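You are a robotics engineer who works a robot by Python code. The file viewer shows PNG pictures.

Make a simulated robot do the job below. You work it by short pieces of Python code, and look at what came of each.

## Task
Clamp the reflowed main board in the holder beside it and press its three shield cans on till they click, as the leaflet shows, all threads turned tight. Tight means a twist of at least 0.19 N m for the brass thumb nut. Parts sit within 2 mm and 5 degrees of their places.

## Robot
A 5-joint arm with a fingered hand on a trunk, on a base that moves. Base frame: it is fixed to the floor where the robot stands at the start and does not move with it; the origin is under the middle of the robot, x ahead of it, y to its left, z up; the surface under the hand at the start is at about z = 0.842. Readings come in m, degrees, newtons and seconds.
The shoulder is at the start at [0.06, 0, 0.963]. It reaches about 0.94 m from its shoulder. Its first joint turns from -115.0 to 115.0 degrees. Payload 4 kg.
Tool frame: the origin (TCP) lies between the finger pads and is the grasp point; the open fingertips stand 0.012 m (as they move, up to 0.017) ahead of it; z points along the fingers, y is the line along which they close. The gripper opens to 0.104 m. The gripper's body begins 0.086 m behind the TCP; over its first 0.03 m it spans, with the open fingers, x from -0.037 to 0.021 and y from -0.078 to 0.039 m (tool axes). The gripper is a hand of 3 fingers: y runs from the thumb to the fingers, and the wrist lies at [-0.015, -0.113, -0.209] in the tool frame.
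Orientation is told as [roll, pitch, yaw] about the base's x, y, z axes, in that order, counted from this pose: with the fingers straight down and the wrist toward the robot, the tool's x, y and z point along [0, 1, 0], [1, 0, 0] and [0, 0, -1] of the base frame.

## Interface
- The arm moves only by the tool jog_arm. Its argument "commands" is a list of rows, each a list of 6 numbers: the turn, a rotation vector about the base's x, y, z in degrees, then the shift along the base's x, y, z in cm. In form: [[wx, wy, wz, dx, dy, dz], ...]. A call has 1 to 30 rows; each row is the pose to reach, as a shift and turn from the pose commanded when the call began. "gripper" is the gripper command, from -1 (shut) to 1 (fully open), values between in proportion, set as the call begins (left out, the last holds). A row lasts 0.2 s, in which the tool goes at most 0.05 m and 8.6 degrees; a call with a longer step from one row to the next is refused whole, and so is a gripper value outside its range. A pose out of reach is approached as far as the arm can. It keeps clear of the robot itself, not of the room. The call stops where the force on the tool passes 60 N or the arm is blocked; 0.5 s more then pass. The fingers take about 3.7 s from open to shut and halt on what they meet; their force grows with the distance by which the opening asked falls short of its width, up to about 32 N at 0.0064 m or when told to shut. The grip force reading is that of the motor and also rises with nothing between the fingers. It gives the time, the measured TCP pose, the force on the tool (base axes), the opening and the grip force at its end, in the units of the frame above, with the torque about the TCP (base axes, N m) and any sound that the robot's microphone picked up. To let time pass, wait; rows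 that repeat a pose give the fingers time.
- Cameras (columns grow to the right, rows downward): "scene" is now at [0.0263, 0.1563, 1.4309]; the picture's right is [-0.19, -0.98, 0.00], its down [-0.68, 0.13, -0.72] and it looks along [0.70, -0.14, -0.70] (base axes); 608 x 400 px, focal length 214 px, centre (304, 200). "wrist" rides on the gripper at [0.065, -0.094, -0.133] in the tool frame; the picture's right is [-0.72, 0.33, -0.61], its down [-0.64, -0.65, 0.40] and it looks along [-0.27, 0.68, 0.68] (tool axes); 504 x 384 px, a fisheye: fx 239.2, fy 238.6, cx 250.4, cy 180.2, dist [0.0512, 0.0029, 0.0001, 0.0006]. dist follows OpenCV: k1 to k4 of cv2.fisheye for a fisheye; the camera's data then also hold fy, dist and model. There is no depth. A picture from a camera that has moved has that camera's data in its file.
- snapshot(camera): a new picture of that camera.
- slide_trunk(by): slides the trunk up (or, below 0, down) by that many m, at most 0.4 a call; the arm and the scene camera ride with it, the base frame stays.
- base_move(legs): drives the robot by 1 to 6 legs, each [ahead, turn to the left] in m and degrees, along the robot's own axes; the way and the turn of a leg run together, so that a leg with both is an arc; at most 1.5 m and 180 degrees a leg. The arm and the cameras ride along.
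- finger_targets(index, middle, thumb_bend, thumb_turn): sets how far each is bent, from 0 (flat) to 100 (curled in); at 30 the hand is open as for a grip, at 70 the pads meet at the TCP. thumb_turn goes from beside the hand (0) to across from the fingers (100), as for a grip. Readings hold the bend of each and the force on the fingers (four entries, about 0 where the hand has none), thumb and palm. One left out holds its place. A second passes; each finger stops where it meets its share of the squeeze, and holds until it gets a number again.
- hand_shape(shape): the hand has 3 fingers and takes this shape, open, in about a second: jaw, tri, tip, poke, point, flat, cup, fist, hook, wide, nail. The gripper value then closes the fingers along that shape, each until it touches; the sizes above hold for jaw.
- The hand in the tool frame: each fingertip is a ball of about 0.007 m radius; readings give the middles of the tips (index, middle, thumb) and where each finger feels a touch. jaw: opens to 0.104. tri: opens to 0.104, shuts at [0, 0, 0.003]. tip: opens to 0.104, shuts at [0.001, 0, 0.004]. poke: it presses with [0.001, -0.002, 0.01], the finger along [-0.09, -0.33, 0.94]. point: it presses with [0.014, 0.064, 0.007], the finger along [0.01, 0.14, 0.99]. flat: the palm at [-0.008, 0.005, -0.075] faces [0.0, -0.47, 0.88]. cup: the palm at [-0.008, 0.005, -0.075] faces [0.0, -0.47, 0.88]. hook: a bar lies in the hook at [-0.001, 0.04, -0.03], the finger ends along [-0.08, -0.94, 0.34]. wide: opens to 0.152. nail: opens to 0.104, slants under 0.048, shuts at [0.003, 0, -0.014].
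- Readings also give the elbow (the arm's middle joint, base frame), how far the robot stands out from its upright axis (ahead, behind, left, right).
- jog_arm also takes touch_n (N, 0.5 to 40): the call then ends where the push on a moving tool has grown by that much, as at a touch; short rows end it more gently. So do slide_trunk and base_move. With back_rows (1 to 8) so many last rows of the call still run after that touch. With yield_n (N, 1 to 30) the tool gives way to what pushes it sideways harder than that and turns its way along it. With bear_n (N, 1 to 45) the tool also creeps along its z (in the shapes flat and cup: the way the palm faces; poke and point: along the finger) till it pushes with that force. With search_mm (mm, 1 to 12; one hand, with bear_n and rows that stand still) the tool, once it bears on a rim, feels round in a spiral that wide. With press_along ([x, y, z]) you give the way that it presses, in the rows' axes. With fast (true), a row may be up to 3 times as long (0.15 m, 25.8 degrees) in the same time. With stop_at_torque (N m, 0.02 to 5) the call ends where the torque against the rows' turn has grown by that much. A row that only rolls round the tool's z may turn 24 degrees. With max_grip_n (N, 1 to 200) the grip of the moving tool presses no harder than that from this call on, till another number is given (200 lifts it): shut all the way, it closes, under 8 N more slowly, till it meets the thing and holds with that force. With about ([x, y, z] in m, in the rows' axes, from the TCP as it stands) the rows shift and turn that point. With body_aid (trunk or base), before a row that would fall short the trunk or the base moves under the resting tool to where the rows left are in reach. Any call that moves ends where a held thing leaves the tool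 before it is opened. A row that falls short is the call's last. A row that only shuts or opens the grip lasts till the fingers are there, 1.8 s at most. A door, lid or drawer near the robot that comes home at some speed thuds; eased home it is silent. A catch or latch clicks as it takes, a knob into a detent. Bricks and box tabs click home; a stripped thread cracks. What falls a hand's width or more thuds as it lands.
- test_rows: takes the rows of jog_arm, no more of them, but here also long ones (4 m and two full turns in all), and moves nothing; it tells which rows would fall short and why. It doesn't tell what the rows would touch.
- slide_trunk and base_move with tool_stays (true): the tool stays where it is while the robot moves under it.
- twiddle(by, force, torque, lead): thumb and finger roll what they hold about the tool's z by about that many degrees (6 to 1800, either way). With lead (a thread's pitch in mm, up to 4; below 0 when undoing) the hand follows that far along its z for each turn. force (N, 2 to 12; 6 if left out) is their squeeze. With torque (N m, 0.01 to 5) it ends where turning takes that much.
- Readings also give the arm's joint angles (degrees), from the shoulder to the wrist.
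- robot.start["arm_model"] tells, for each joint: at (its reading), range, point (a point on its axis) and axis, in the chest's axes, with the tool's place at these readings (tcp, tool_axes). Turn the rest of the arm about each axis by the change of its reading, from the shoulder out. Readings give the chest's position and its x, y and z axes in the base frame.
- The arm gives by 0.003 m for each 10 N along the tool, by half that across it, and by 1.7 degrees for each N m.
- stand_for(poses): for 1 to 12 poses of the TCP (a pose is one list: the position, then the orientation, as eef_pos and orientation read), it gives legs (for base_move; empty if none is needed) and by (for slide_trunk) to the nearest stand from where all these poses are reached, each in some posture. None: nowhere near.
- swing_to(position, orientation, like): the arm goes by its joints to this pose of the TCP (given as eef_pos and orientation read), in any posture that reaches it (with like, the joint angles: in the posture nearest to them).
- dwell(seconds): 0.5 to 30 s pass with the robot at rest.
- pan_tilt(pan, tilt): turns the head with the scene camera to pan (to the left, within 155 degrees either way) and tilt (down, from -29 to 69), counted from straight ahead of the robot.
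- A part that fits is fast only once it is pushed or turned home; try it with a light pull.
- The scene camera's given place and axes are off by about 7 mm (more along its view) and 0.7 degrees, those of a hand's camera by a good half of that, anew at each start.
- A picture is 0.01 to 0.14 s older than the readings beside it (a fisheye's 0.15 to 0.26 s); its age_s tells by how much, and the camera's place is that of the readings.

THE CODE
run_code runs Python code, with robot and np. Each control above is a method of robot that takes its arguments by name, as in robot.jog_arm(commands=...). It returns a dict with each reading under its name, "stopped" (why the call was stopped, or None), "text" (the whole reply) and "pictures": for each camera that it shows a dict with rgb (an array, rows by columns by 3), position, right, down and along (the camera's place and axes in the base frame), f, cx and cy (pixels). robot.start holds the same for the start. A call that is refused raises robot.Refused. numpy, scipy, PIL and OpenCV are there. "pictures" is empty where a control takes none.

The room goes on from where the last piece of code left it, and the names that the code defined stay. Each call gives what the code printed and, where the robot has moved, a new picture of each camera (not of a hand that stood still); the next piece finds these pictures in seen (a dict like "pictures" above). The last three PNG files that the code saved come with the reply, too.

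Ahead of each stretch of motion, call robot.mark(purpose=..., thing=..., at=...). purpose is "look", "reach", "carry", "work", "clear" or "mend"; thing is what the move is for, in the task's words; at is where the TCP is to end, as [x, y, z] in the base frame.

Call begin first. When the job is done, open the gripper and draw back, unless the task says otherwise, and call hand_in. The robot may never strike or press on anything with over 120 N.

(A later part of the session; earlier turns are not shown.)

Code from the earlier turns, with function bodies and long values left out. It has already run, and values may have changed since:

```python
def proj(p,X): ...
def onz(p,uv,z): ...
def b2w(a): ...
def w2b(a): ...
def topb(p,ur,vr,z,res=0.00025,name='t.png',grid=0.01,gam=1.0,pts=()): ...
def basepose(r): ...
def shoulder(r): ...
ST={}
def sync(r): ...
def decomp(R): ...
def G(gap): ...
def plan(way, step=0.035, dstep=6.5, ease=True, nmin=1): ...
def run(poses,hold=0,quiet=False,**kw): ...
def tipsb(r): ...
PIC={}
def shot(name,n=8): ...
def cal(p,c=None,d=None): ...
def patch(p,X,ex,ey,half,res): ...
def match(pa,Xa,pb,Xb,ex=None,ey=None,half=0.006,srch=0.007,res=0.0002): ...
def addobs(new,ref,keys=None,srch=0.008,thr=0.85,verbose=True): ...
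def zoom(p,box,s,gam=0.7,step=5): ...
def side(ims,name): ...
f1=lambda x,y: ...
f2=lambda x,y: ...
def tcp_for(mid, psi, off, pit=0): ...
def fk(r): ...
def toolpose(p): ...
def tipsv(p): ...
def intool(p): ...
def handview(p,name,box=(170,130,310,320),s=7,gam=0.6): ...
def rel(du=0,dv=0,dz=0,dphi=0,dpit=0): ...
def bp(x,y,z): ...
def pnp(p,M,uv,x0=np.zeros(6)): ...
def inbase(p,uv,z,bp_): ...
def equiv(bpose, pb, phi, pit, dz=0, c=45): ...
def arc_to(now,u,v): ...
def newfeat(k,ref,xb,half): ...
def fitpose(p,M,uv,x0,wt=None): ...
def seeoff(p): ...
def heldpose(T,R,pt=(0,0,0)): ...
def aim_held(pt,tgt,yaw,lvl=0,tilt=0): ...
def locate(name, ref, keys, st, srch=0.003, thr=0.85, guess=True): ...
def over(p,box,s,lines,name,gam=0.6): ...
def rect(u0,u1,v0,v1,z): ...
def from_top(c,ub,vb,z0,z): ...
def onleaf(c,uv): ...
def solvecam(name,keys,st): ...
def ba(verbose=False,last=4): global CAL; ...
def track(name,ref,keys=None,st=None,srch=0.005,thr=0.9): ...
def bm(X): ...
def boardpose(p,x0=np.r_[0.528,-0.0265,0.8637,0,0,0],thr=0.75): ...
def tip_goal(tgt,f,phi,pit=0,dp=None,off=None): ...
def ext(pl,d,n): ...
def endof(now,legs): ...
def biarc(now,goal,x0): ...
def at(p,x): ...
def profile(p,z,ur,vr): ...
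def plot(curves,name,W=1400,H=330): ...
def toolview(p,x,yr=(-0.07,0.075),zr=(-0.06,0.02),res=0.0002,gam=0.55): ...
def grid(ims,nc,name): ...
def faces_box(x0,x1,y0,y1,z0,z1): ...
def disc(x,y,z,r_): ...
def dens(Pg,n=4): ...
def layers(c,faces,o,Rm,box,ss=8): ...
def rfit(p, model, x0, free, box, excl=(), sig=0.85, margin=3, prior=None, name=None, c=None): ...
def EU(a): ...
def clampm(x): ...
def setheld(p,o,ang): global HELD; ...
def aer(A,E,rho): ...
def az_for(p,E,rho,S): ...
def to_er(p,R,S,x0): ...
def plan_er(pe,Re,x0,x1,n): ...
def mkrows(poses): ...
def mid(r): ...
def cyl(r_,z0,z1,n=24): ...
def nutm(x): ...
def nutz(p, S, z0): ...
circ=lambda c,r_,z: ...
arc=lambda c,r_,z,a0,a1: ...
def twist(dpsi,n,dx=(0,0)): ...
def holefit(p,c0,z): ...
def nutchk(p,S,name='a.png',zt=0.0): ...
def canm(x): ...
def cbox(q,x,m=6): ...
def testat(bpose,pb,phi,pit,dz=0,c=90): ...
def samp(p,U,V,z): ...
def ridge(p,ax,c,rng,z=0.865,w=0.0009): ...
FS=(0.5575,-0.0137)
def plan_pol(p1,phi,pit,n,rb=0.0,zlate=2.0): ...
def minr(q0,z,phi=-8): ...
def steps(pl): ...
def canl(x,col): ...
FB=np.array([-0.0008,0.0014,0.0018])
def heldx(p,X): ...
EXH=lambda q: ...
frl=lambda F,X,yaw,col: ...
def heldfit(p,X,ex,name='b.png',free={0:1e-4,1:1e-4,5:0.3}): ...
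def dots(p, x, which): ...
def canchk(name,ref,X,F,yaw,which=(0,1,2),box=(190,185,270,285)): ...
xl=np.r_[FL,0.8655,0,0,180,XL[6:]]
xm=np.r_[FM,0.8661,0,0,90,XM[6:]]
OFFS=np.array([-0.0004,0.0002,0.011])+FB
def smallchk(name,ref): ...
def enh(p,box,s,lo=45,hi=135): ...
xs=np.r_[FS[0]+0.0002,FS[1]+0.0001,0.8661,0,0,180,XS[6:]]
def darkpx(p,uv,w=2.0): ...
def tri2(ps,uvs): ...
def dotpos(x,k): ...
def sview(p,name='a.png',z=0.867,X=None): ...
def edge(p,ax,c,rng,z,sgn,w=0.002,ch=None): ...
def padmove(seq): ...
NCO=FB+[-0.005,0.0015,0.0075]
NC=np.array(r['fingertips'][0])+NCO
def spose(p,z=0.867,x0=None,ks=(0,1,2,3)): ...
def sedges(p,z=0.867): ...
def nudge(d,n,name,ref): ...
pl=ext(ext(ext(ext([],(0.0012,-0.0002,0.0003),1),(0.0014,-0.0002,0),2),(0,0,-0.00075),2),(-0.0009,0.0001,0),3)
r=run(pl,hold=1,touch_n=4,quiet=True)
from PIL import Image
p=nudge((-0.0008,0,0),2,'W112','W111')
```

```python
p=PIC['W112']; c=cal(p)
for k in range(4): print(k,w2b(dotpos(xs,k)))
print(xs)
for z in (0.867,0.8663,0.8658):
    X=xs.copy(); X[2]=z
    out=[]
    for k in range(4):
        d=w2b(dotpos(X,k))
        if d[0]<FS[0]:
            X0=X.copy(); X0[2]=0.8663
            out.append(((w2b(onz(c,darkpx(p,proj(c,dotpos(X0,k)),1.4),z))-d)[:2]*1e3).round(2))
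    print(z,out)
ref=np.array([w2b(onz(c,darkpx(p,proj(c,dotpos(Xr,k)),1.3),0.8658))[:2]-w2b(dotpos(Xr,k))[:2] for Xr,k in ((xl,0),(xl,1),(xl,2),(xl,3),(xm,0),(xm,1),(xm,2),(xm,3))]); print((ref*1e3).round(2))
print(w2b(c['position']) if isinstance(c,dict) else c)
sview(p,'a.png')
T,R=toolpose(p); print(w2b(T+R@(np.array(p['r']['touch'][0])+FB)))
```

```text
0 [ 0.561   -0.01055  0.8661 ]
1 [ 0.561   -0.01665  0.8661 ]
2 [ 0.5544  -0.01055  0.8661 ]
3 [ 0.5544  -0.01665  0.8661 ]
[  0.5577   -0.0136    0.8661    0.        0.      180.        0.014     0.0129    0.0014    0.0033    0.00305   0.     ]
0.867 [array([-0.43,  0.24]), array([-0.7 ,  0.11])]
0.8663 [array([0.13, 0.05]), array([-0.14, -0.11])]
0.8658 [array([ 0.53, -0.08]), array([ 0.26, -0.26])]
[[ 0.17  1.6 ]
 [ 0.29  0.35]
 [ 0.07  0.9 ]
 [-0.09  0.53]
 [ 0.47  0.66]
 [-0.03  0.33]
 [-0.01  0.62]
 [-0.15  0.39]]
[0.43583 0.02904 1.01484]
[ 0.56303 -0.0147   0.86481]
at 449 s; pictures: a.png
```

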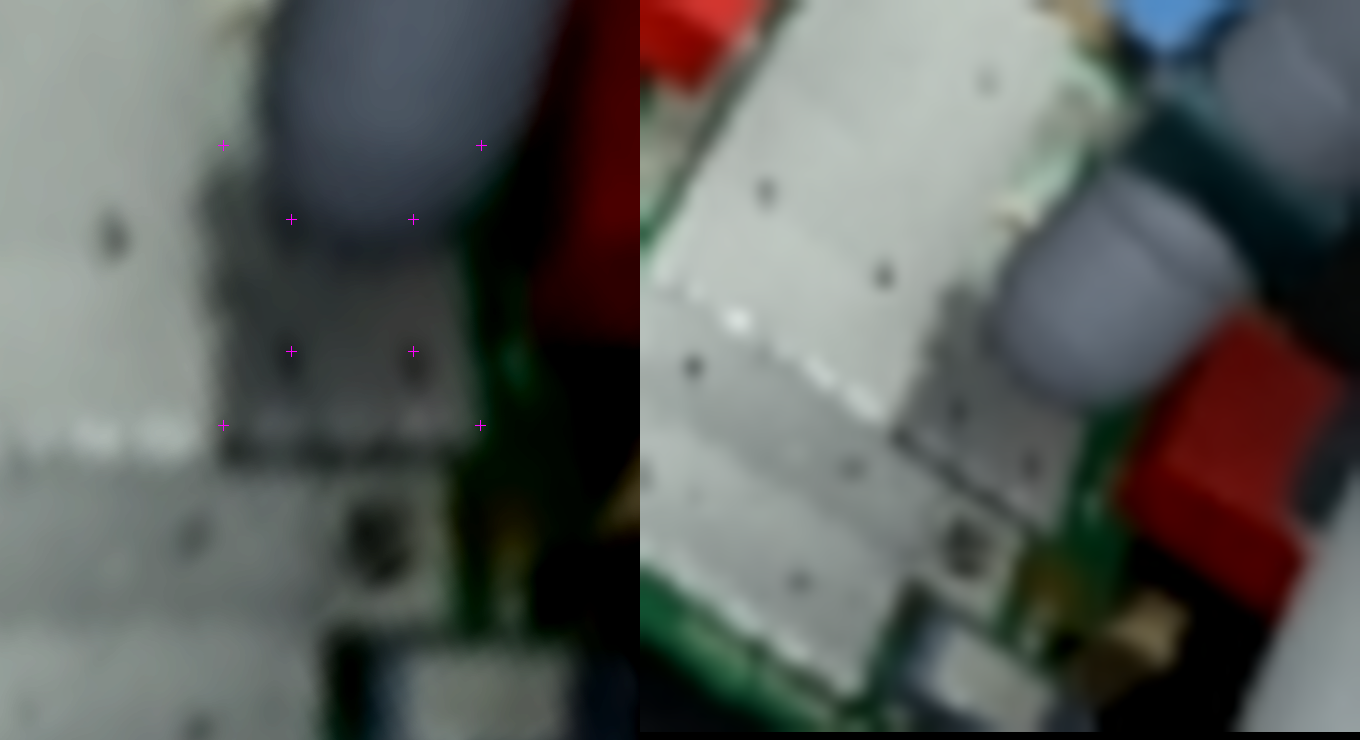

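```python
robot.mark(purpose='reach',thing='small shield can',at=list(map(float,b2w([0.556,-0.009,0.888]))))
print(w2b(ST['p']))
pl=ext([],(0.0006,0,0.0008),2); pl=ext(pl,(0.0008,0,0.003),2); pl=ext(pl,(0.005,0.0003,0.0008),3)
r=run(pl,hold=1,touch_n=6); print(r.get('heard'))
p=shot('W113',24); track('W113','W112',None,12,thr=0.85); sedges(p,0.8663); spose(p,0.8663); sview(p,'a.png',0.8663)
```

```text
[ 0.53213 -0.01162  0.87846]
stop None t 450.6 tcp(b) [ 0.54936 -0.00978  0.8882 ] ori [8.1, -0.7, 16.1] F(b) [-0.2 -0.4 -0.9] M [0.0, -0.01, -0.01]
 gap 0.0397 gf 0.0 bend [55.0, 93.0, 55.0, 100.0] ff [0.0, 0.1, 0.1, 0.0, 0.0, 0.0] tips [[0.0001, 0.0254, 0.0039], [-0.0093, -0.0041, -0.0478], [0.0003, -0.0278, 0.0026]]
 q [80.7, 76.9, 0.0, 127.1, 0.0, -62.5, 13.1] chest(b) [ 0.20739 -0.15263  1.3904 ] head 90.44 [0.2454, -0.0881, 107.1]
   joints allow a turn about the tool's z of : [0.0, 0.0]
 aim [ 0.54993 -0.01072  0.88846] [-0.51 -8.    0.8 ] is [-0.6 -8.1  0.7]
None
W113 9 rms 0.2 delta [-0.7 -3.4 -1.2] [-0.1   0.12  0.17]
map-aim [-2.4 -1.8 -0.8] [0.19 0.16 0.04]
right [ 0.7   0.27 -0.09 -0.52] yaw -9.2 mid 0.09 left [1.26 1.11 0.51 0.3 ] yaw -8.0 mid 0.79 tiny right 0.47
small [0.43 0.86] yaw -4.6 res [0.99 0.87 0.54 0.42] ref [-0.17  0.67]
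at 451 s; pictures: scene, wrist, a.png
```

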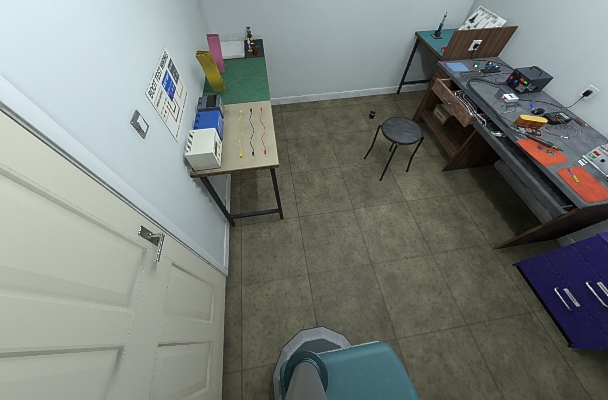

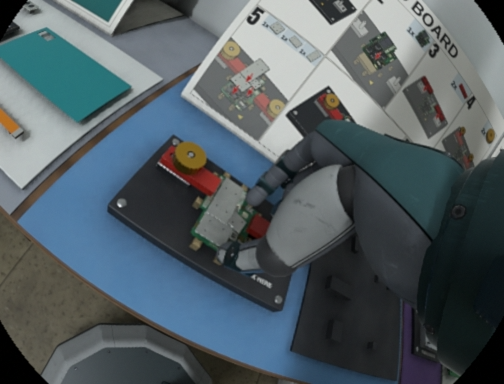

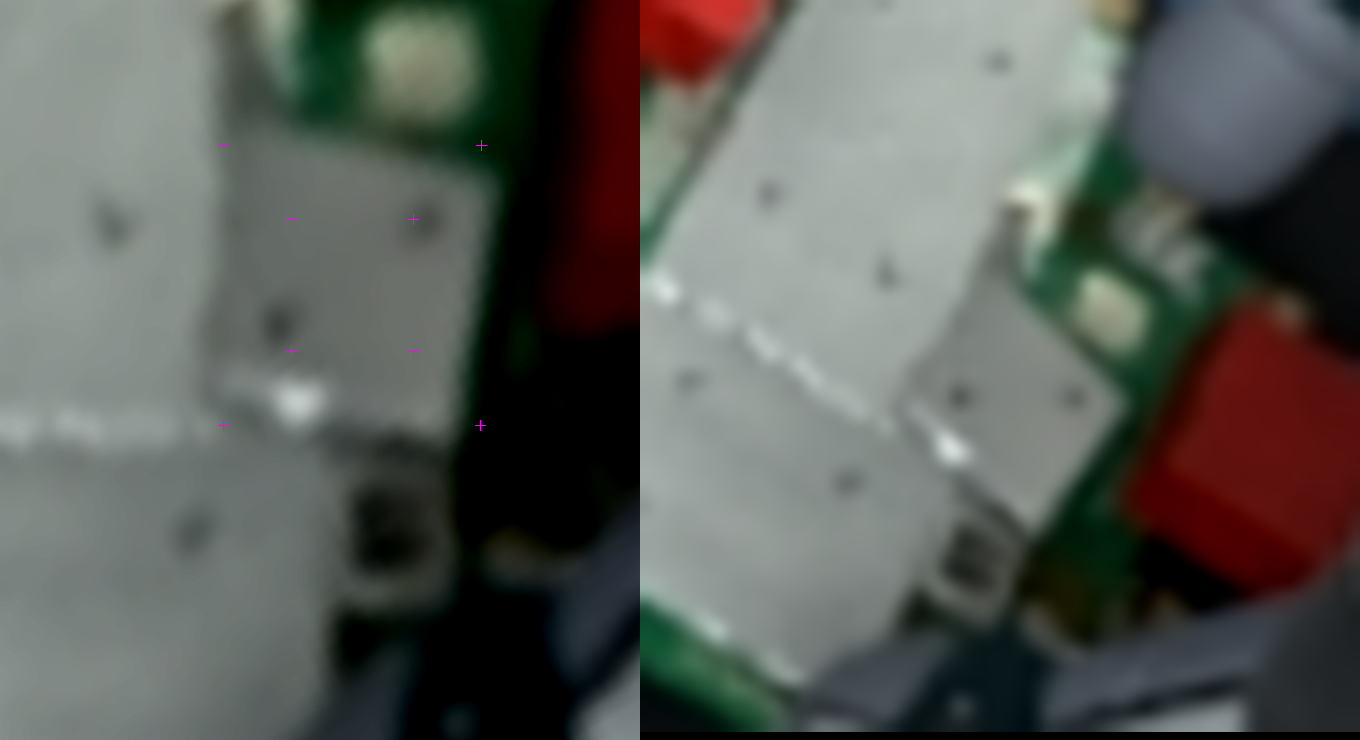

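```python
print(NC,NCO,FB,OFFS)
for k in list(PIC.keys())[-30:]:
    q=PIC[k]
    if 'delta' in q:
        try: print(k,q.get('st'),w2b(cal(q)['position']).round(3),at(q,(0,0,0)).round(4),q['r']['finger_gap'],q['r'].get('touch'))
        except Exception as e: print(k,e)
```

```text
[-0.0058  0.0299  0.0133] [-0.0058  0.0029  0.0093] [-0.0008  0.0014  0.0018] [-0.0012  0.0016  0.0128]
W84 9 [ 0.578 -0.06   0.997] [ 0.52   -0.1573  0.866 ] 0.0015 [[-0.003, 0.0077, 0.0112], None, [-0.0053, -0.0104, 0.0108]]
W85 9 [ 0.578 -0.06   1.006] [ 0.5201 -0.1571  0.8749] 0.0006 [[-0.004, 0.0081, 0.0113], None, [-0.0067, -0.0106, 0.0115]]
W86 10 [0.441 0.043 1.025] [ 0.5388 -0.0023  0.8898] 0.0006 [[-0.003, 0.0083, 0.0113], None, [-0.006, -0.01, 0.0116]]
W87 10 [0.443 0.045 1.017] [ 0.5402 -0.0003  0.881 ] 0.0005 [[-0.0042, 0.0076, 0.0107], None, [-0.0062, -0.0117, 0.0119]]
W88 10 [0.443 0.045 1.015] [ 0.54   -0.0009  0.8796] 0.0005 [[-0.0038, 0.0078, 0.0111], None, [-0.0064, -0.0107, 0.0113]]
W89 10 [0.443 0.045 1.02 ] [ 0.5398 -0.0001  0.8838] 0.012 None
W90 10 [0.444 0.046 1.015] [0.5414 0.0022 0.8787] 0.0003 None
W91 10 [0.441 0.038 1.046] [ 0.537  -0.0096  0.9099] 0.0066 None
W92 11 [ 0.583 -0.128  1.049] [ 0.5353 -0.2247  0.9137] 0.0066 None
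W93 11 [ 0.581 -0.127  1.007] [ 0.5332 -0.2235  0.8717] 0.0066 None
W94 11 [ 0.582 -0.125  0.993] [ 0.5349 -0.2227  0.8584] 0.0064 [None, None, [-0.0034, -0.0128, 0.0131]]
W95 11 [ 0.582 -0.126  0.993] [ 0.535  -0.223   0.8584] 0.0001 None
W96 11 [ 0.583 -0.126  1.004] [ 0.5358 -0.2231  0.8694] 0.0001 None
W97 12 [0.458 0.031 1.029] [ 0.5549 -0.0124  0.8924] 0.0001 None
W98 12 [0.46  0.03  1.017] [ 0.5574 -0.0143  0.8813] 0.0001 None
W99 12 [0.461 0.03  1.017] [ 0.5583 -0.0143  0.8809] 0.0001 None
W100 12 [0.461 0.028 1.035] [ 0.5577 -0.0168  0.8987] 0.0001 None
W101 12 [0.418 0.022 0.992] [ 0.5485 -0.0163  0.8856] 0.0001 None
W102 12 [0.384 0.02  0.996] [ 0.504  -0.0186  0.8781] 0.1001 None
W103 12 [0.382 0.02  0.985] [ 0.5024 -0.0182  0.8673] 0.1008 [[-0.0005, 0.0571, 0.0086], None, None]
W104 12 [0.382 0.019 0.984] [ 0.5026 -0.0194  0.8666] 0.0966 [[-0.0002, 0.0577, 0.0073], None, None]
W105 12 [0.386 0.022 0.988] [ 0.5045 -0.0163  0.8678] 0.0961 [[-0.0001, 0.055, 0.0071], None, None]
W106 12 [0.388 0.022 0.998] [ 0.505  -0.0161  0.877 ] 0.0962 None
W107 12 [0.442 0.03  1.021] [ 0.5389 -0.0134  0.8845] 0.0399 None
W108 12 [0.438 0.029 1.017] [ 0.5345 -0.0137  0.88  ] 0.0399 None
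W109 12 [0.437 0.029 1.016] [ 0.5336 -0.0137  0.8798] 0.0397 None
W110 12 [0.435 0.029 1.017] [ 0.532  -0.0135  0.88  ] 0.04 [[0.003, 0.0285, 0.0118], None, None]
W111 12 [0.436 0.029 1.015] [ 0.5333 -0.0139  0.8786] 0.0408 [[-0.0022, 0.0279, 0.0113], None, None]
W112 12 [0.436 0.029 1.015] [ 0.533  -0.0136  0.8783] 0.0393 [[-0.0021, 0.0284, 0.0119], None, None]
W113 12 [0.451 0.031 1.024] [ 0.5475 -0.0125  0.8877] 0.0397 None
at 451 s; pictures: none, as the robot has not moved
```

```python
def tv(k,z,res=0.00008,ur=(0.540,0.590),vr=(-0.028,0.004)):
    p=PIC[k]
    return topb(cal(p),ur,vr,z,res=res,name=None,gam=1.0,grid=0,pts=list(canl(xs,'c')[0][0])).point(lambda v:min(255,max(0,int((v-20)*1.5))))
side([tv('W91',0.865),tv('W100',0.865),tv('W113',0.865)],'a.png')
side([tv('W107',0.8665,0.00006,(0.543,0.572),(-0.025,-0.002)),tv('W111',0.8665,0.00006,(0.543,0.572),(-0.025,-0.002)),tv('W112',0.8665,0.00006,(0.543,0.572),(-0.025,-0.002)),tv('W113',0.8665,0.00006,(0.543,0.572),(-0.025,-0.002))],'b.png')
for k in list(PIC.keys())[-55:-30]:
    q=PIC[k]
    if 'delta' in q:
        try: print(k,q.get('st'),w2b(cal(q)['position']).round(3),at(q,(0,0,0)).round(4),q['r']['finger_gap'])
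        except Exception as e: print(k,e)
```

```text
W59 6 [ 0.533 -0.148  0.99 ] [ 0.5579 -0.2594  0.8603] 0.0211
W60 6 [0.487 0.126 1.034] [0.5677 0.0452 0.9043] 0.0207
W61 6 [0.487 0.128 1.031] [0.5685 0.0486 0.9014] 0.0207
W62 6 [0.488 0.129 1.029] [0.5696 0.0497 0.8991] 0.0209
W63 6 [0.487 0.128 1.029] [0.5687 0.0475 0.8988] 0.0209
W64 6 [0.488 0.128 1.02 ] [0.5698 0.048  0.8898] 0.021
W65 6 [0.488 0.129 1.016] [0.5695 0.0489 0.8865] 0.0232
W66 6 [0.46  0.124 0.99 ] [0.5716 0.0479 0.8824] 0.0371
W67 6 [0.496 0.125 1.017] [0.5709 0.0468 0.8823] 0.0183
W68 7 [ 0.609 -0.058  1.043] [ 0.5662 -0.1553  0.9068] 0.0265
W69 7 [ 0.608 -0.06   1.009] [ 0.5655 -0.1569  0.8721] 0.0265
W70 7 [ 0.608 -0.059  1.003] [ 0.5657 -0.1555  0.866 ] 0.027
W71 7 [ 0.608 -0.058  1.003] [ 0.5656 -0.1556  0.8665] 0.0183
W72 7 [ 0.608 -0.059  1.012] [ 0.5661 -0.1556  0.8754] 0.0183
W73 8 [0.449 0.025 1.015] [ 0.5669 -0.0064  0.8923] 0.0183
W74 8 [0.476 0.034 1.022] [ 0.5728 -0.0016  0.883 ] 0.0183
W75 8 [0.475 0.035 1.02 ] [ 0.5719 -0.0006  0.8815] 0.0183
W76 8 [0.474 0.035 1.018] [ 0.5707 -0.0002  0.8791] 0.0183
W77 8 [0.474 0.035 1.017] [ 0.5713 -0.0003  0.8787] 0.0183
W78 8 [0.473 0.036 1.022] [0.5705 0.001  0.8837] 0.0272
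W79 8 [0.475 0.038 1.017] [0.572  0.0038 0.8776] 0.0105
W80 8 [0.468 0.029 1.045] [ 0.5657 -0.0076  0.9076] 0.0161
W81 9 [ 0.579 -0.061  1.026] [ 0.5204 -0.1577  0.8946] 0.0161
W82 9 [ 0.578 -0.06   1.002] [ 0.5199 -0.1574  0.8715] 0.0108
W83 9 [ 0.578 -0.059  0.997] [ 0.5202 -0.1559  0.8658] 0.0108
at 451 s; pictures: a.png, b.png
```

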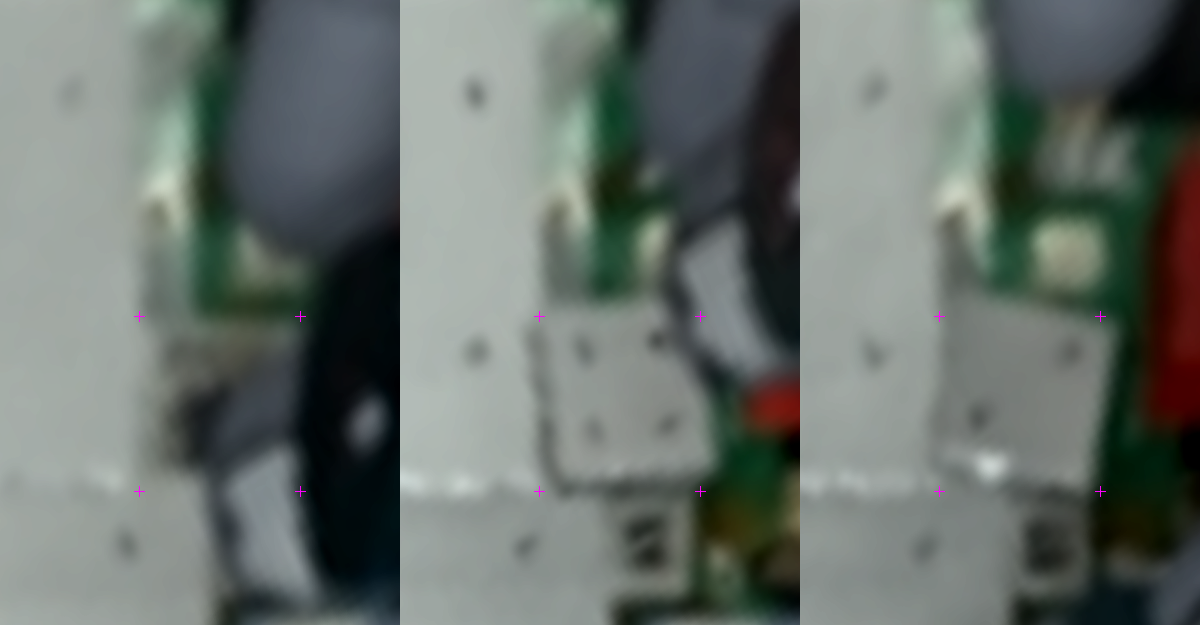

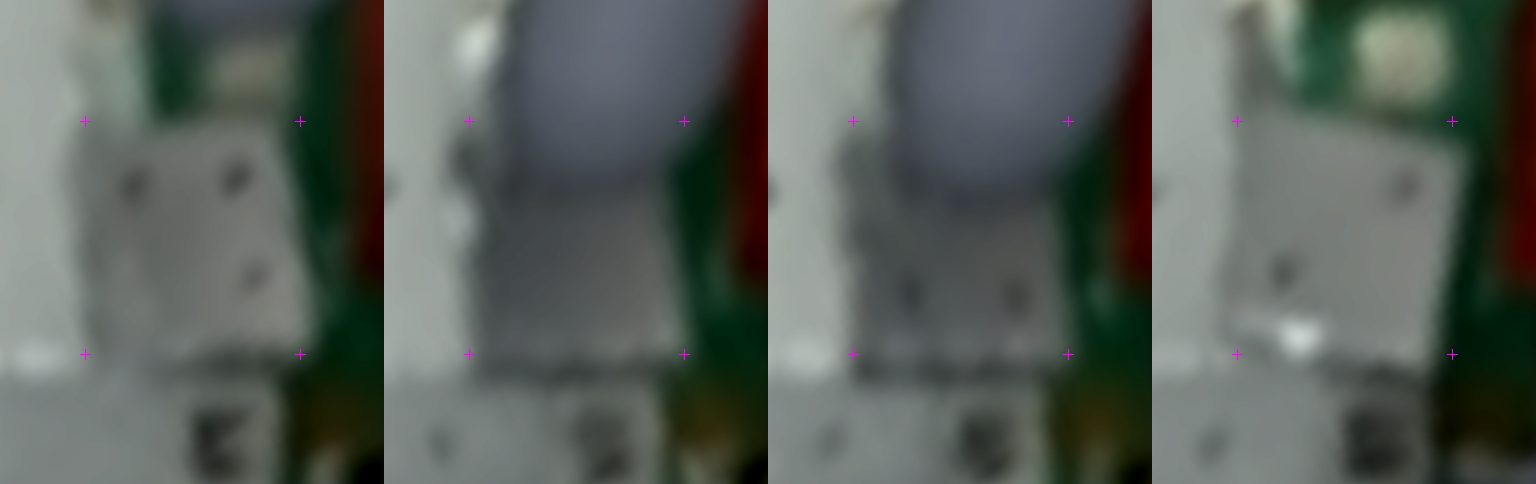

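```python
side([tv(k,0.865,0.00008,(0.540,0.595),(-0.028,0.004)) for k in ('W64','W66','W67','W80')],'a.png')
print(xl,xm); print(canl(xl,'c')[0][0],canl(xm,'c')[0][0],canl(xs,'c')[0][0])
for k in ('W107','W108','W109','W110','W111','W112','W113'):
    q=PIC[k]; print(k,q['r']['bend'],q['r']['fingertips'][0],q['r']['finger forces'][0],at(q,NC).round(4), at(q,np.array(q['r']['touch'][0])+FB).round(4) if q['r'].get('touch') else None, w2b(q['r']['force']).round(1))
```

```text
[  0.5715   0.0024   0.8656   0.       0.     180.       0.0418   0.02     0.0014   0.0103   0.0048   0.    ] [ 0.5409  -0.0003   0.8656   0.       0.      90.       0.0255   0.0194   0.0014   0.0062   0.00467  0.     ]
[[ 0.5924  0.0124  0.8656]
 [ 0.5506  0.0124  0.8656]
 [ 0.5506 -0.0076  0.8656]
 [ 0.5924 -0.0076  0.8656]
 [ 0.5924  0.0124  0.8656]] [[ 0.5506  -0.01305  0.8656 ]
 [ 0.5506   0.01245  0.8656 ]
 [ 0.5312   0.01245  0.8656 ]
 [ 0.5312  -0.01305  0.8656 ]
 [ 0.5506  -0.01305  0.8656 ]] [[ 0.5647  -0.00715  0.8661 ]
 [ 0.5507  -0.00715  0.8661 ]
 [ 0.5507  -0.02005  0.8661 ]
 [ 0.5647  -0.02005  0.8661 ]
 [ 0.5647  -0.00715  0.8661 ]]
W107 [55.0, 93.0, 55.0, 100.0] [0.0, 0.027, 0.004] 0.0 [ 0.569  -0.0175  0.8709] None [-0.1 -0.2 -0.2]
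W108 [55.0, 93.0, 55.0, 100.0] [0.0, 0.027, 0.004] 0.1 [ 0.5645 -0.0178  0.8663] None [ 0.3 -0.4 -0.3]
W109 [55.0, 93.0, 55.0, 100.0] [0.0, 0.027, 0.004] 0.3 [ 0.5636 -0.0177  0.8661] None [-0.8  0.1  0.6]
W110 [54.0, 93.0, 55.0, 100.0] [0.0, 0.027, 0.004] 0.6 [ 0.5621 -0.0175  0.8664] [ 0.5621 -0.0095  0.8672] [-0.2  0.1  0.4]
W111 [53.0, 93.0, 54.0, 100.0] [0.0006, 0.0277, 0.0041] 1.0 [ 0.5634 -0.0179  0.865 ] [ 0.5628 -0.0152  0.8656] [0.5 0.8 1.1]
W112 [53.0, 93.0, 54.0, 100.0] [0.0006, 0.0277, 0.0041] 3.4 [ 0.5631 -0.0176  0.8648] [ 0.563  -0.0147  0.8648] [ 1.2 -0.8  2.4]
W113 [55.0, 93.0, 55.0, 100.0] [0.0001, 0.0254, 0.0039] 0.0 [ 0.5775 -0.0166  0.874 ] None [-0.2 -0.4 -0.9]
at 451 s; pictures: a.png
```

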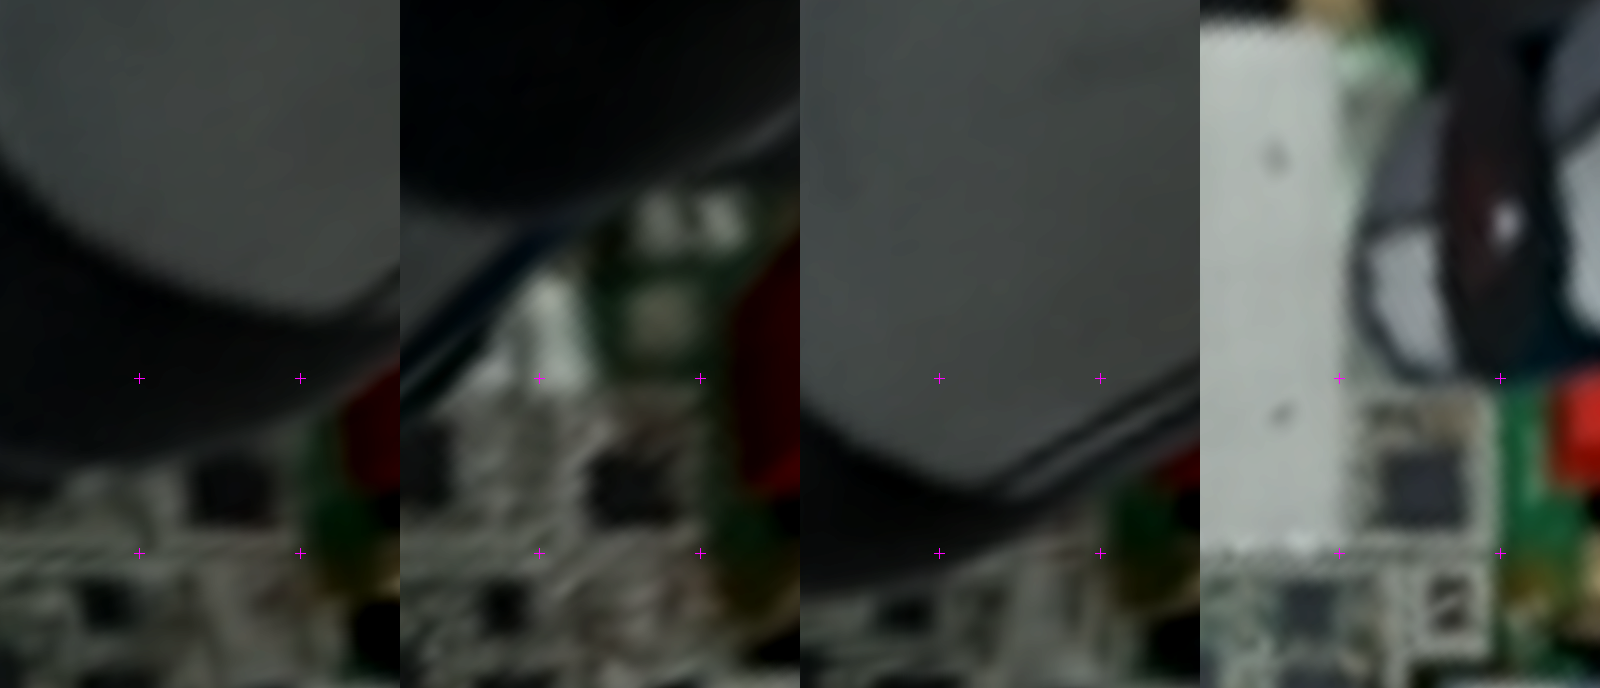

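```python
robot.mark(purpose='mend',thing='small shield can',at=list(map(float,b2w([0.536,-0.0101,0.879]))))
def NCn(p): return NC+np.array(p['r']['fingertips'][0])-np.array([0,0.027,0.004])
p0=w2b(ST['p']); a=np.array([0.5415,-0.0101,0.8803]); b=np.array([0.5392,-0.0101,0.8790])
pl=ext([],(a-p0)/4,4); pl=ext(pl,(b-a)/3,3)
r=run(pl,hold=1,touch_n=4); print(r.get('heard'),r.get('touch'))
p=shot('W114',24); track('W114','W113',None,12,thr=0.85); print(at(p,NCn(p))); sedges(p,0.8667); side([sview(PIC['W113'],None,0.8667),sview(p,None,0.8667)],'a.png')
```

```text
stop None t 452.4 tcp(b) [ 0.5382  -0.00904  0.8781 ] ori [8.2, -0.8, 16.2] F(b) [-0.2  0.8  0.5] M [0.02, -0.04, -0.01]
 gap 0.0397 gf 0.0 bend [55.0, 93.0, 55.0, 100.0] ff [0.0, 0.1, 0.0, 0.0, 0.1, 0.1] tips [[0.0001, 0.0254, 0.0039], [-0.0093, -0.0041, -0.0478], [0.0003, -0.0278, 0.0026]]
 q [80.3, 79.3, 0.0, 126.7, 0.0, -64.5, 13.4] chest(b) [ 0.20739 -0.15263  1.3904 ] head 90.44 [0.2454, -0.0881, 107.1]
   joints allow a turn about the tool's z of : [0.0, 0.0]
 aim [ 0.5392 -0.0101  0.879 ] [-0.11 -8.    0.8 ] is [-0.5 -8.2  0.8]
None None
W114 9 rms 0.21 delta [-0.2 -1.8  0.7] [0.03 0.13 0.23]
map-aim [ 0.7 -1.4 -0.4] [ 0.38  0.06 -0.19]
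[ 0.5684  -0.01541  0.86509]
right [ 0.82  0.41 -0.02 -0.3 ] yaw -8.7 mid 0.23 left [1.34 1.   0.52 0.29] yaw -8.3 mid 0.79 tiny right 0.45
at 452 s; pictures: scene, wrist, a.png
```

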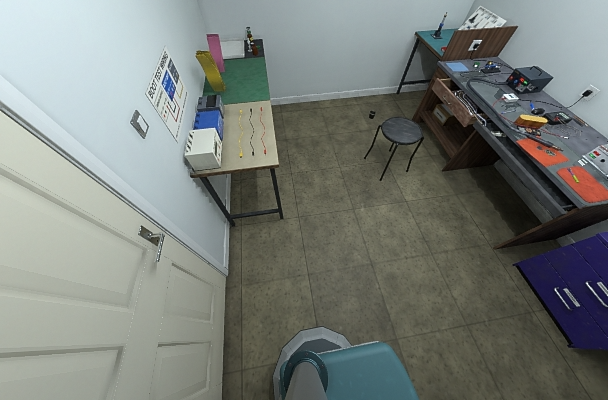

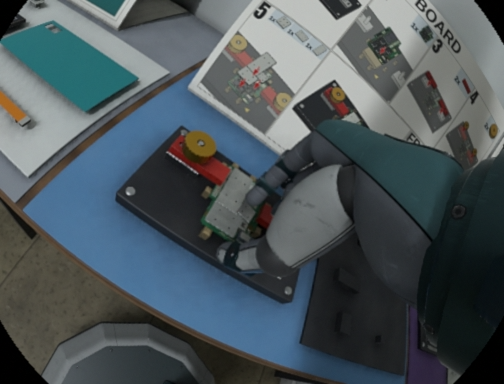

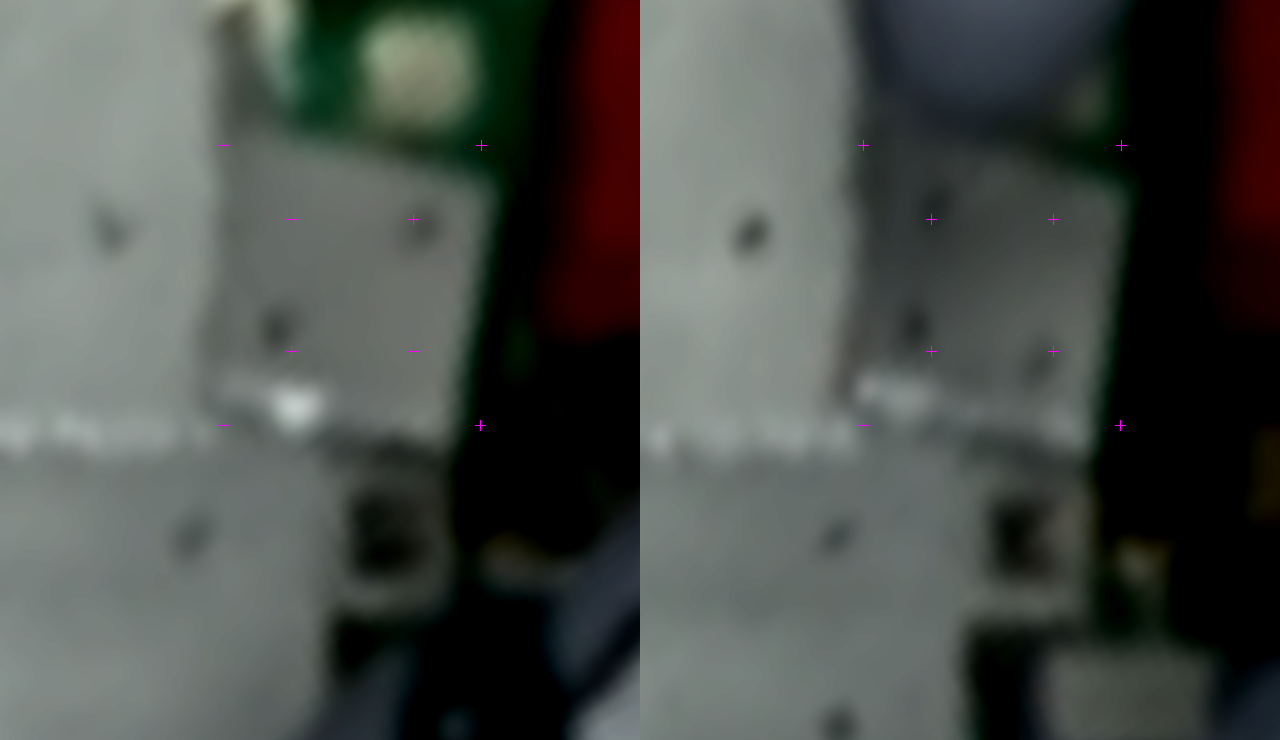

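```python
spose(PIC['W114'],0.8667,x0=(0.0004,0.0003,-10))
def nudge(d,n,name,ref,z=0.8667):
    r=run(ext([],np.array(d)/n,n),hold=1,touch_n=4,quiet=True); print(r['stopped'],w2b(r['force']),r['finger forces'],r.get('touch'),r['fingertips'][0],r.get('heard'))
    p=shot(name,24); track(name,ref,None,12,thr=0.85); print(at(p,NCn(p))); sedges(p,z); side([sview(PIC[ref],None,z),sview(p,None,z)],'a.png'); return p
p=nudge((-0.0034,-0.0003,0),5,'W115','W114')
```

```text
small [0.02 0.68] yaw -11.0 res [0.1  0.68 0.47 0.41] ref [-0.21  0.55]
None [ 0.32566 -0.30651 -0.2    ] [0.0, 0.0, 0.0, 0.0, 0.0, 0.0] None [0.0002, 0.0281, 0.0034] None
W115 9 rms 0.24 delta [ 0.7 -3.6 -0.3] [0.07 0.02 0.18]
map-aim [-0.5 -1.6 -0.3] [0.18 0.11 0.05]
[ 0.56644 -0.0157   0.8657 ]
right [-0.09 -0.03 -0.21 -0.36] yaw -2.3 mid -0.17 left [0.51 0.31 0.26 0.09] yaw -3.0 mid 0.29 tiny right 0.49
at 454 s; pictures: scene, wrist, a.png
```

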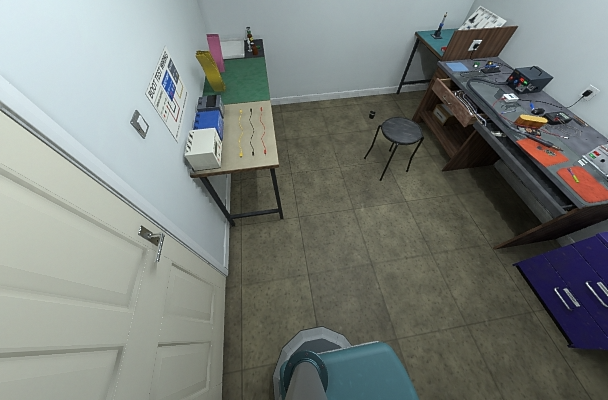

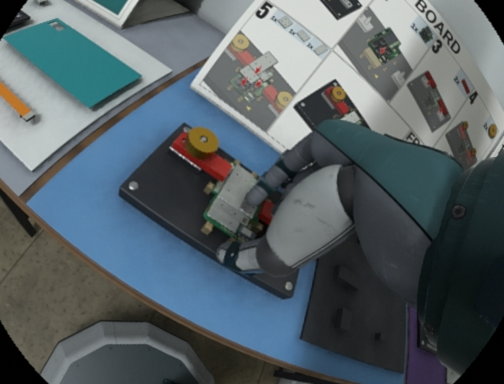

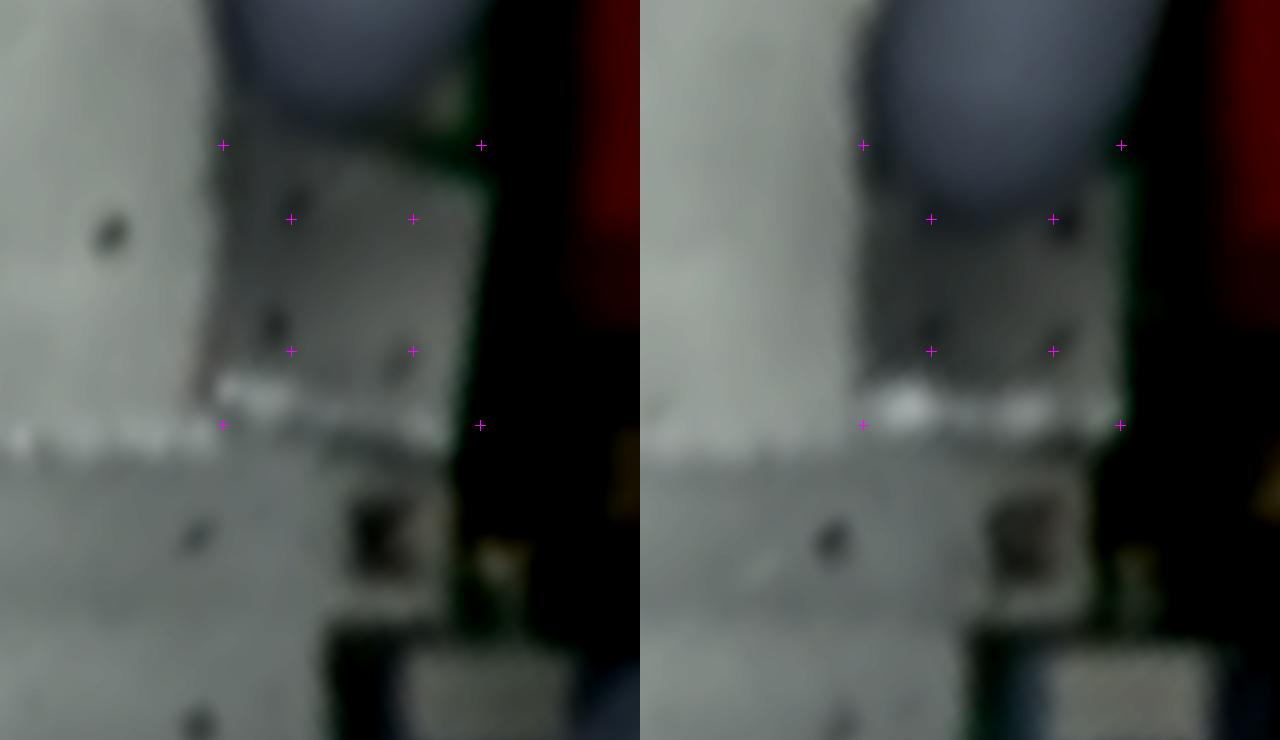

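```python
def NCn(p): return NC
for k,x0,ks in (('W107',(0,0,7),(0,1,3)),('W113',(0.0004,0.0003,-10),(1,2)),('W114',(0.0004,0.0003,-10),(0,2,3)),('W115',(0.0003,-0.0003,-2.5),(1,2,3))):
    spose(PIC[k],0.8667,x0=x0,ks=ks); print(at(PIC[k],NC),PIC[k]['r']['bend'])
def prof(p,vr,z=0.8657,ur=(0.546,0.556)):
    c=cal(p); us=np.arange(ur[0],ur[1],0.0001); vs=np.arange(vr[0],vr[1],0.0002)
    from scipy.ndimage import map_coordinates
    g=p['rgb'].astype(float).mean(2); out=[]
    for u in us:
        q=np.array([proj(c,b2w([u,v,z])) for v in vs]); out.append(map_coordinates(g,[q[:,1],q[:,0]],order=3,prefilter=False).mean())
    return us,np.array(out)
from PIL import ImageDraw
def plotprof(items,name,ur=(0.546,0.556)):
    I=Image.new('RGB',(1000,600),'white'); D=ImageDraw.Draw(I)
    for i in range(11): D.line([(i*100,0),(i*100,600)],fill=(220,220,220)); D.text((i*100+2,588),'%.4f'%(ur[0]+(ur[1]-ur[0])*i/10),fill='black')
    cols=['red','green','blue','orange','purple','black','cyan','brown']
    for j,(lab,us,g) in enumerate(items):
        D.line([((u-ur[0])/(ur[1]-ur[0])*1000,600-(y-30)*3.5) for u,y in zip(us,g)],fill=cols[j%8],width=2); D.text((5,5+12*j),lab,fill=cols[j%8])
    I.save(name)
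plotprof([(k+' small',*prof(PIC[k],(-0.0125,-0.0085))) for k in ('W111','W112','W115')]+[(k+' large',*prof(PIC[k],(-0.005,0.008))) for k in ('W111','W112','W114','W115')],'a.png')
sview(PIC['W115'],'b.png',0.8663)
```

```text
small [0.19 0.25] yaw 8.6 res [0.07 0.34 0.27] ref [-0.14  0.73]
[ 0.56897 -0.01747  0.87087] [55.0, 93.0, 55.0, 100.0]
small [0.35 0.33] yaw -12.0 res [0.14 0.14] ref [-0.17  0.67]
[ 0.57754 -0.01664  0.874  ] [55.0, 93.0, 55.0, 100.0]
small [0.23 0.46] yaw -10.5 res [0.18 0.29 0.21] ref [-0.21  0.55]
[ 0.57    -0.0155   0.86499] [55.0, 93.0, 55.0, 100.0]
small [ 0.37 -0.07] yaw -4.4 res [0.11 0.11 0.15] ref [-0.25  0.68]
[ 0.56534 -0.01582  0.86507] [55.0, 93.0, 55.0, 100.0]
at 454 s; pictures: a.png, b.png
```

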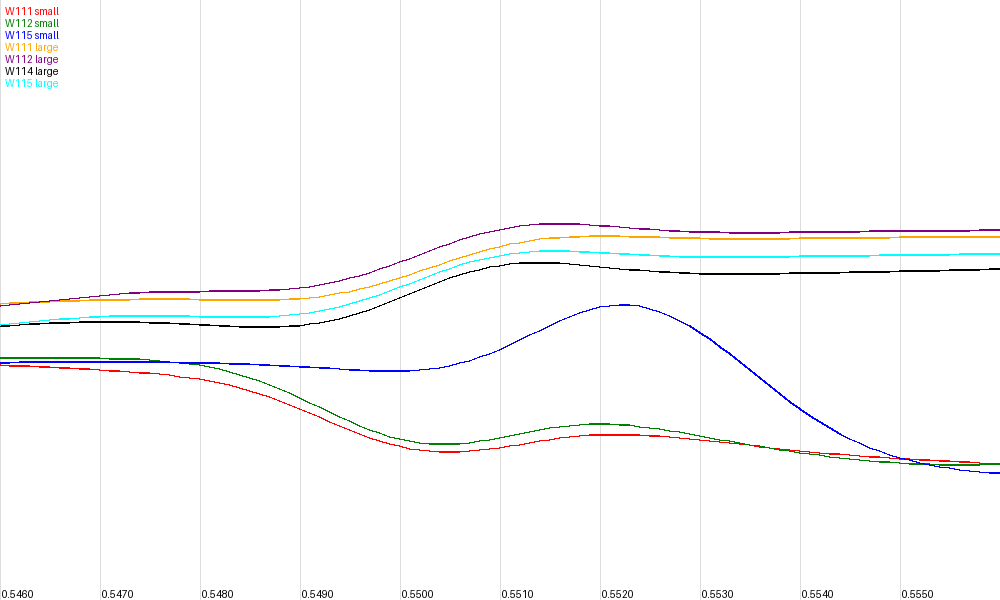

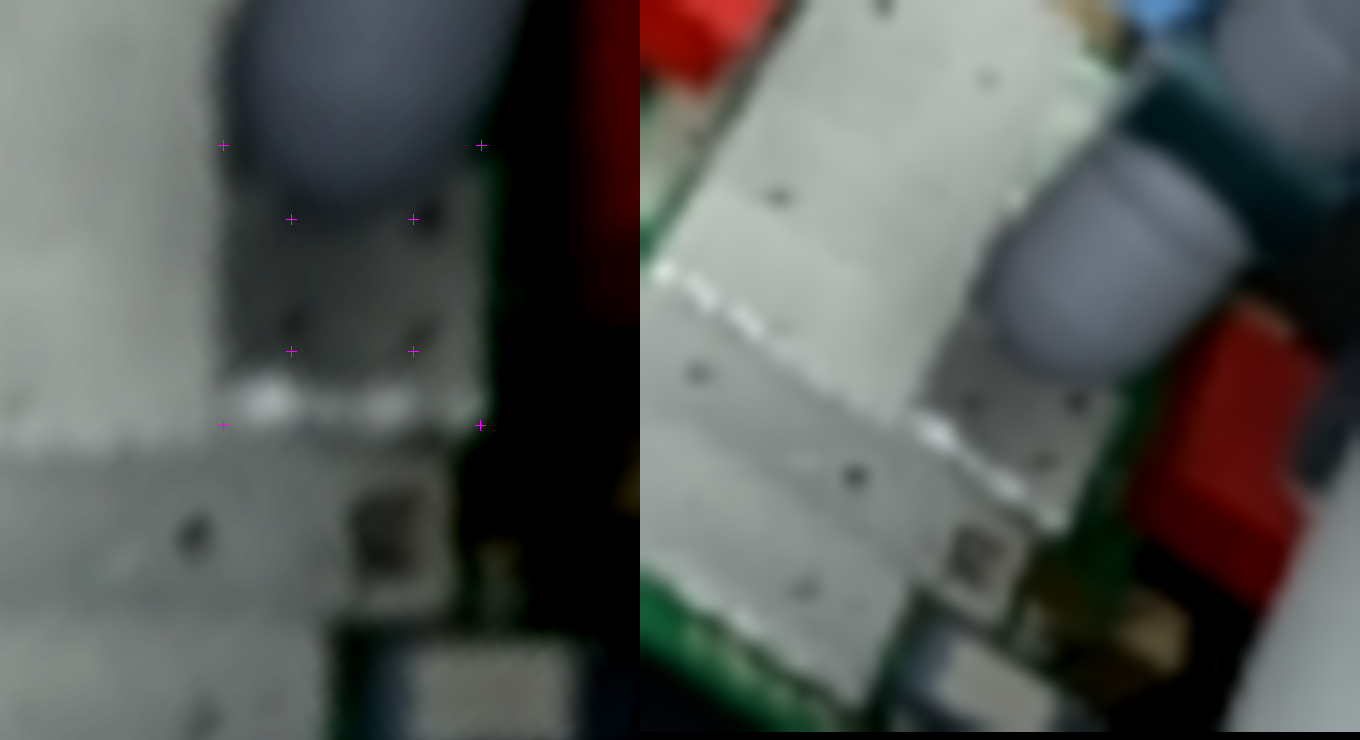

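```python
p=nudge((-0.0005,0.0005,0),2,'W116','W115'); spose(p,0.8667,x0=(0.0002,-0.0001,-1),ks=(1,2,3))
```

```text
None [ 0.57469 -0.17242  0.3    ] [0.2, 0.1, 0.0, 0.1, 0.0, 0.0] None [0.0002, 0.0281, 0.0034] None
W116 9 rms 0.22 delta [ 0.1 -3.4  0.3] [-0.03  0.01  0.17]
map-aim [-0.4 -2.  -0.4] [ 0.19  0.11 -0.05]
[ 0.56492 -0.01577  0.86501]
right [-0.06 -0.04 -0.14 -0.36] yaw -2.3 mid -0.15 left [0.46 0.35 0.36 0.35] yaw -0.7 mid 0.38 tiny right 0.56
small [0.41 0.03] yaw -0.6 res [0.26 0.11 0.3 ] ref [-0.22  0.54]
at 455 s; pictures: scene, wrist, a.png
```

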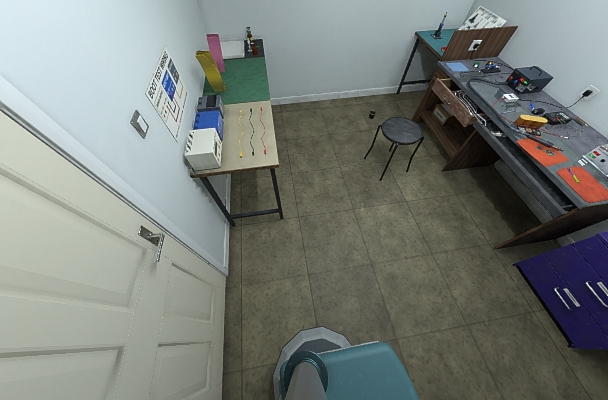

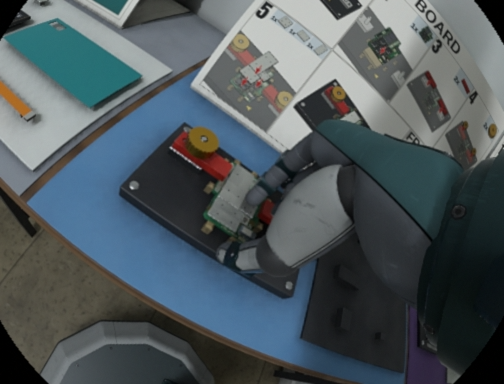

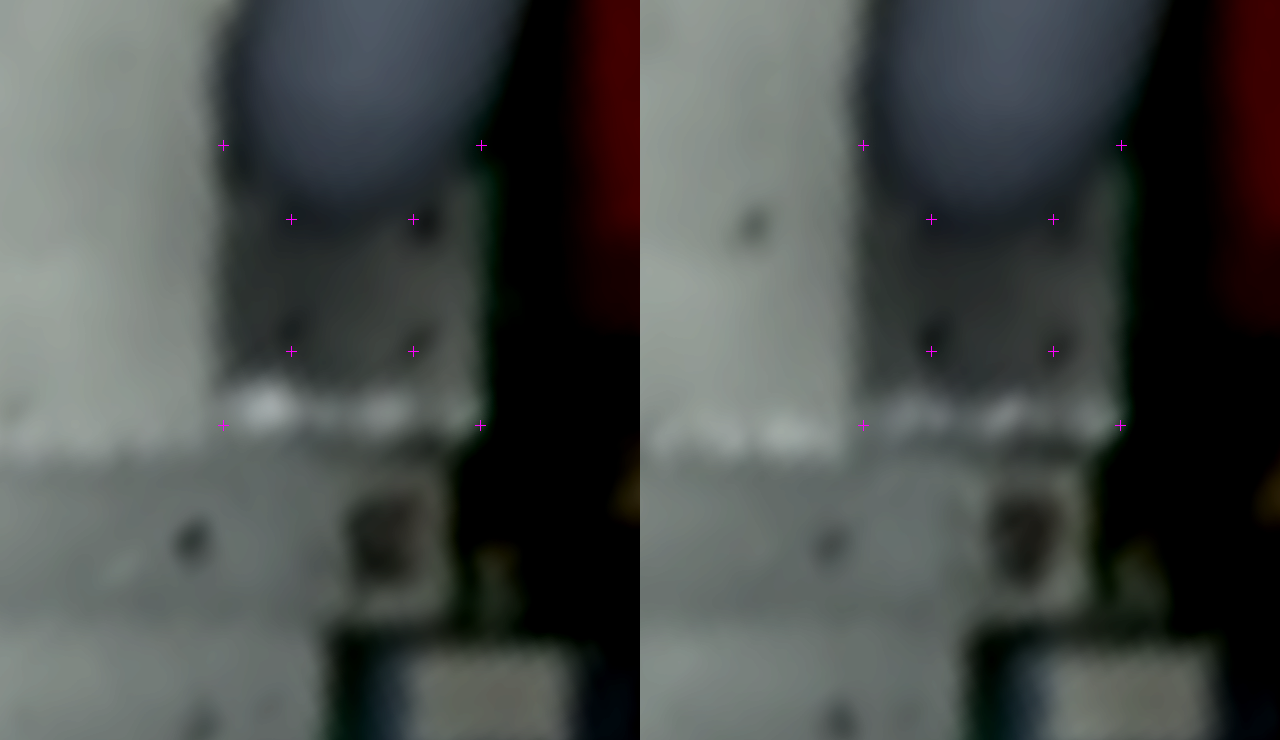

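```python
p=nudge((-0.0003,0.0006,0),2,'W117','W116'); spose(p,0.8667,x0=(0.0001,0.0001,0),ks=(2,3))
plotprof([(k+' small',*prof(PIC[k],(-0.0125,-0.0085))) for k in ('W112','W115','W116','W117')]+[(k+' large',*prof(PIC[k],(-0.005,0.008))) for k in ('W112','W115','W116','W117')],'b.png')
```

```text
None [-0.12452 -0.06705  0.     ] [0.3, 0.0, 0.0, 0.1, 0.0, 0.0] None [0.0002, 0.0281, 0.0034] None
W117 9 rms 0.2 delta [-1.  -3.9  0.8] [-0.04  0.03  0.09]
map-aim [-0.5 -2.7 -0.5] [ 0.21  0.07 -0.12]
[ 0.56459 -0.01579  0.86485]
right [-0.22 -0.23 -0.23 -0.41] yaw -1.3 mid -0.27 left [0.45 0.42 0.35 0.26] yaw -1.5 mid 0.37 tiny right 0.45
small [ 0.02 -0.26] yaw -3.6 res [0.01 0.01] ref [-0.26  0.45]
at 456 s; pictures: scene, wrist, a.png, b.png
```

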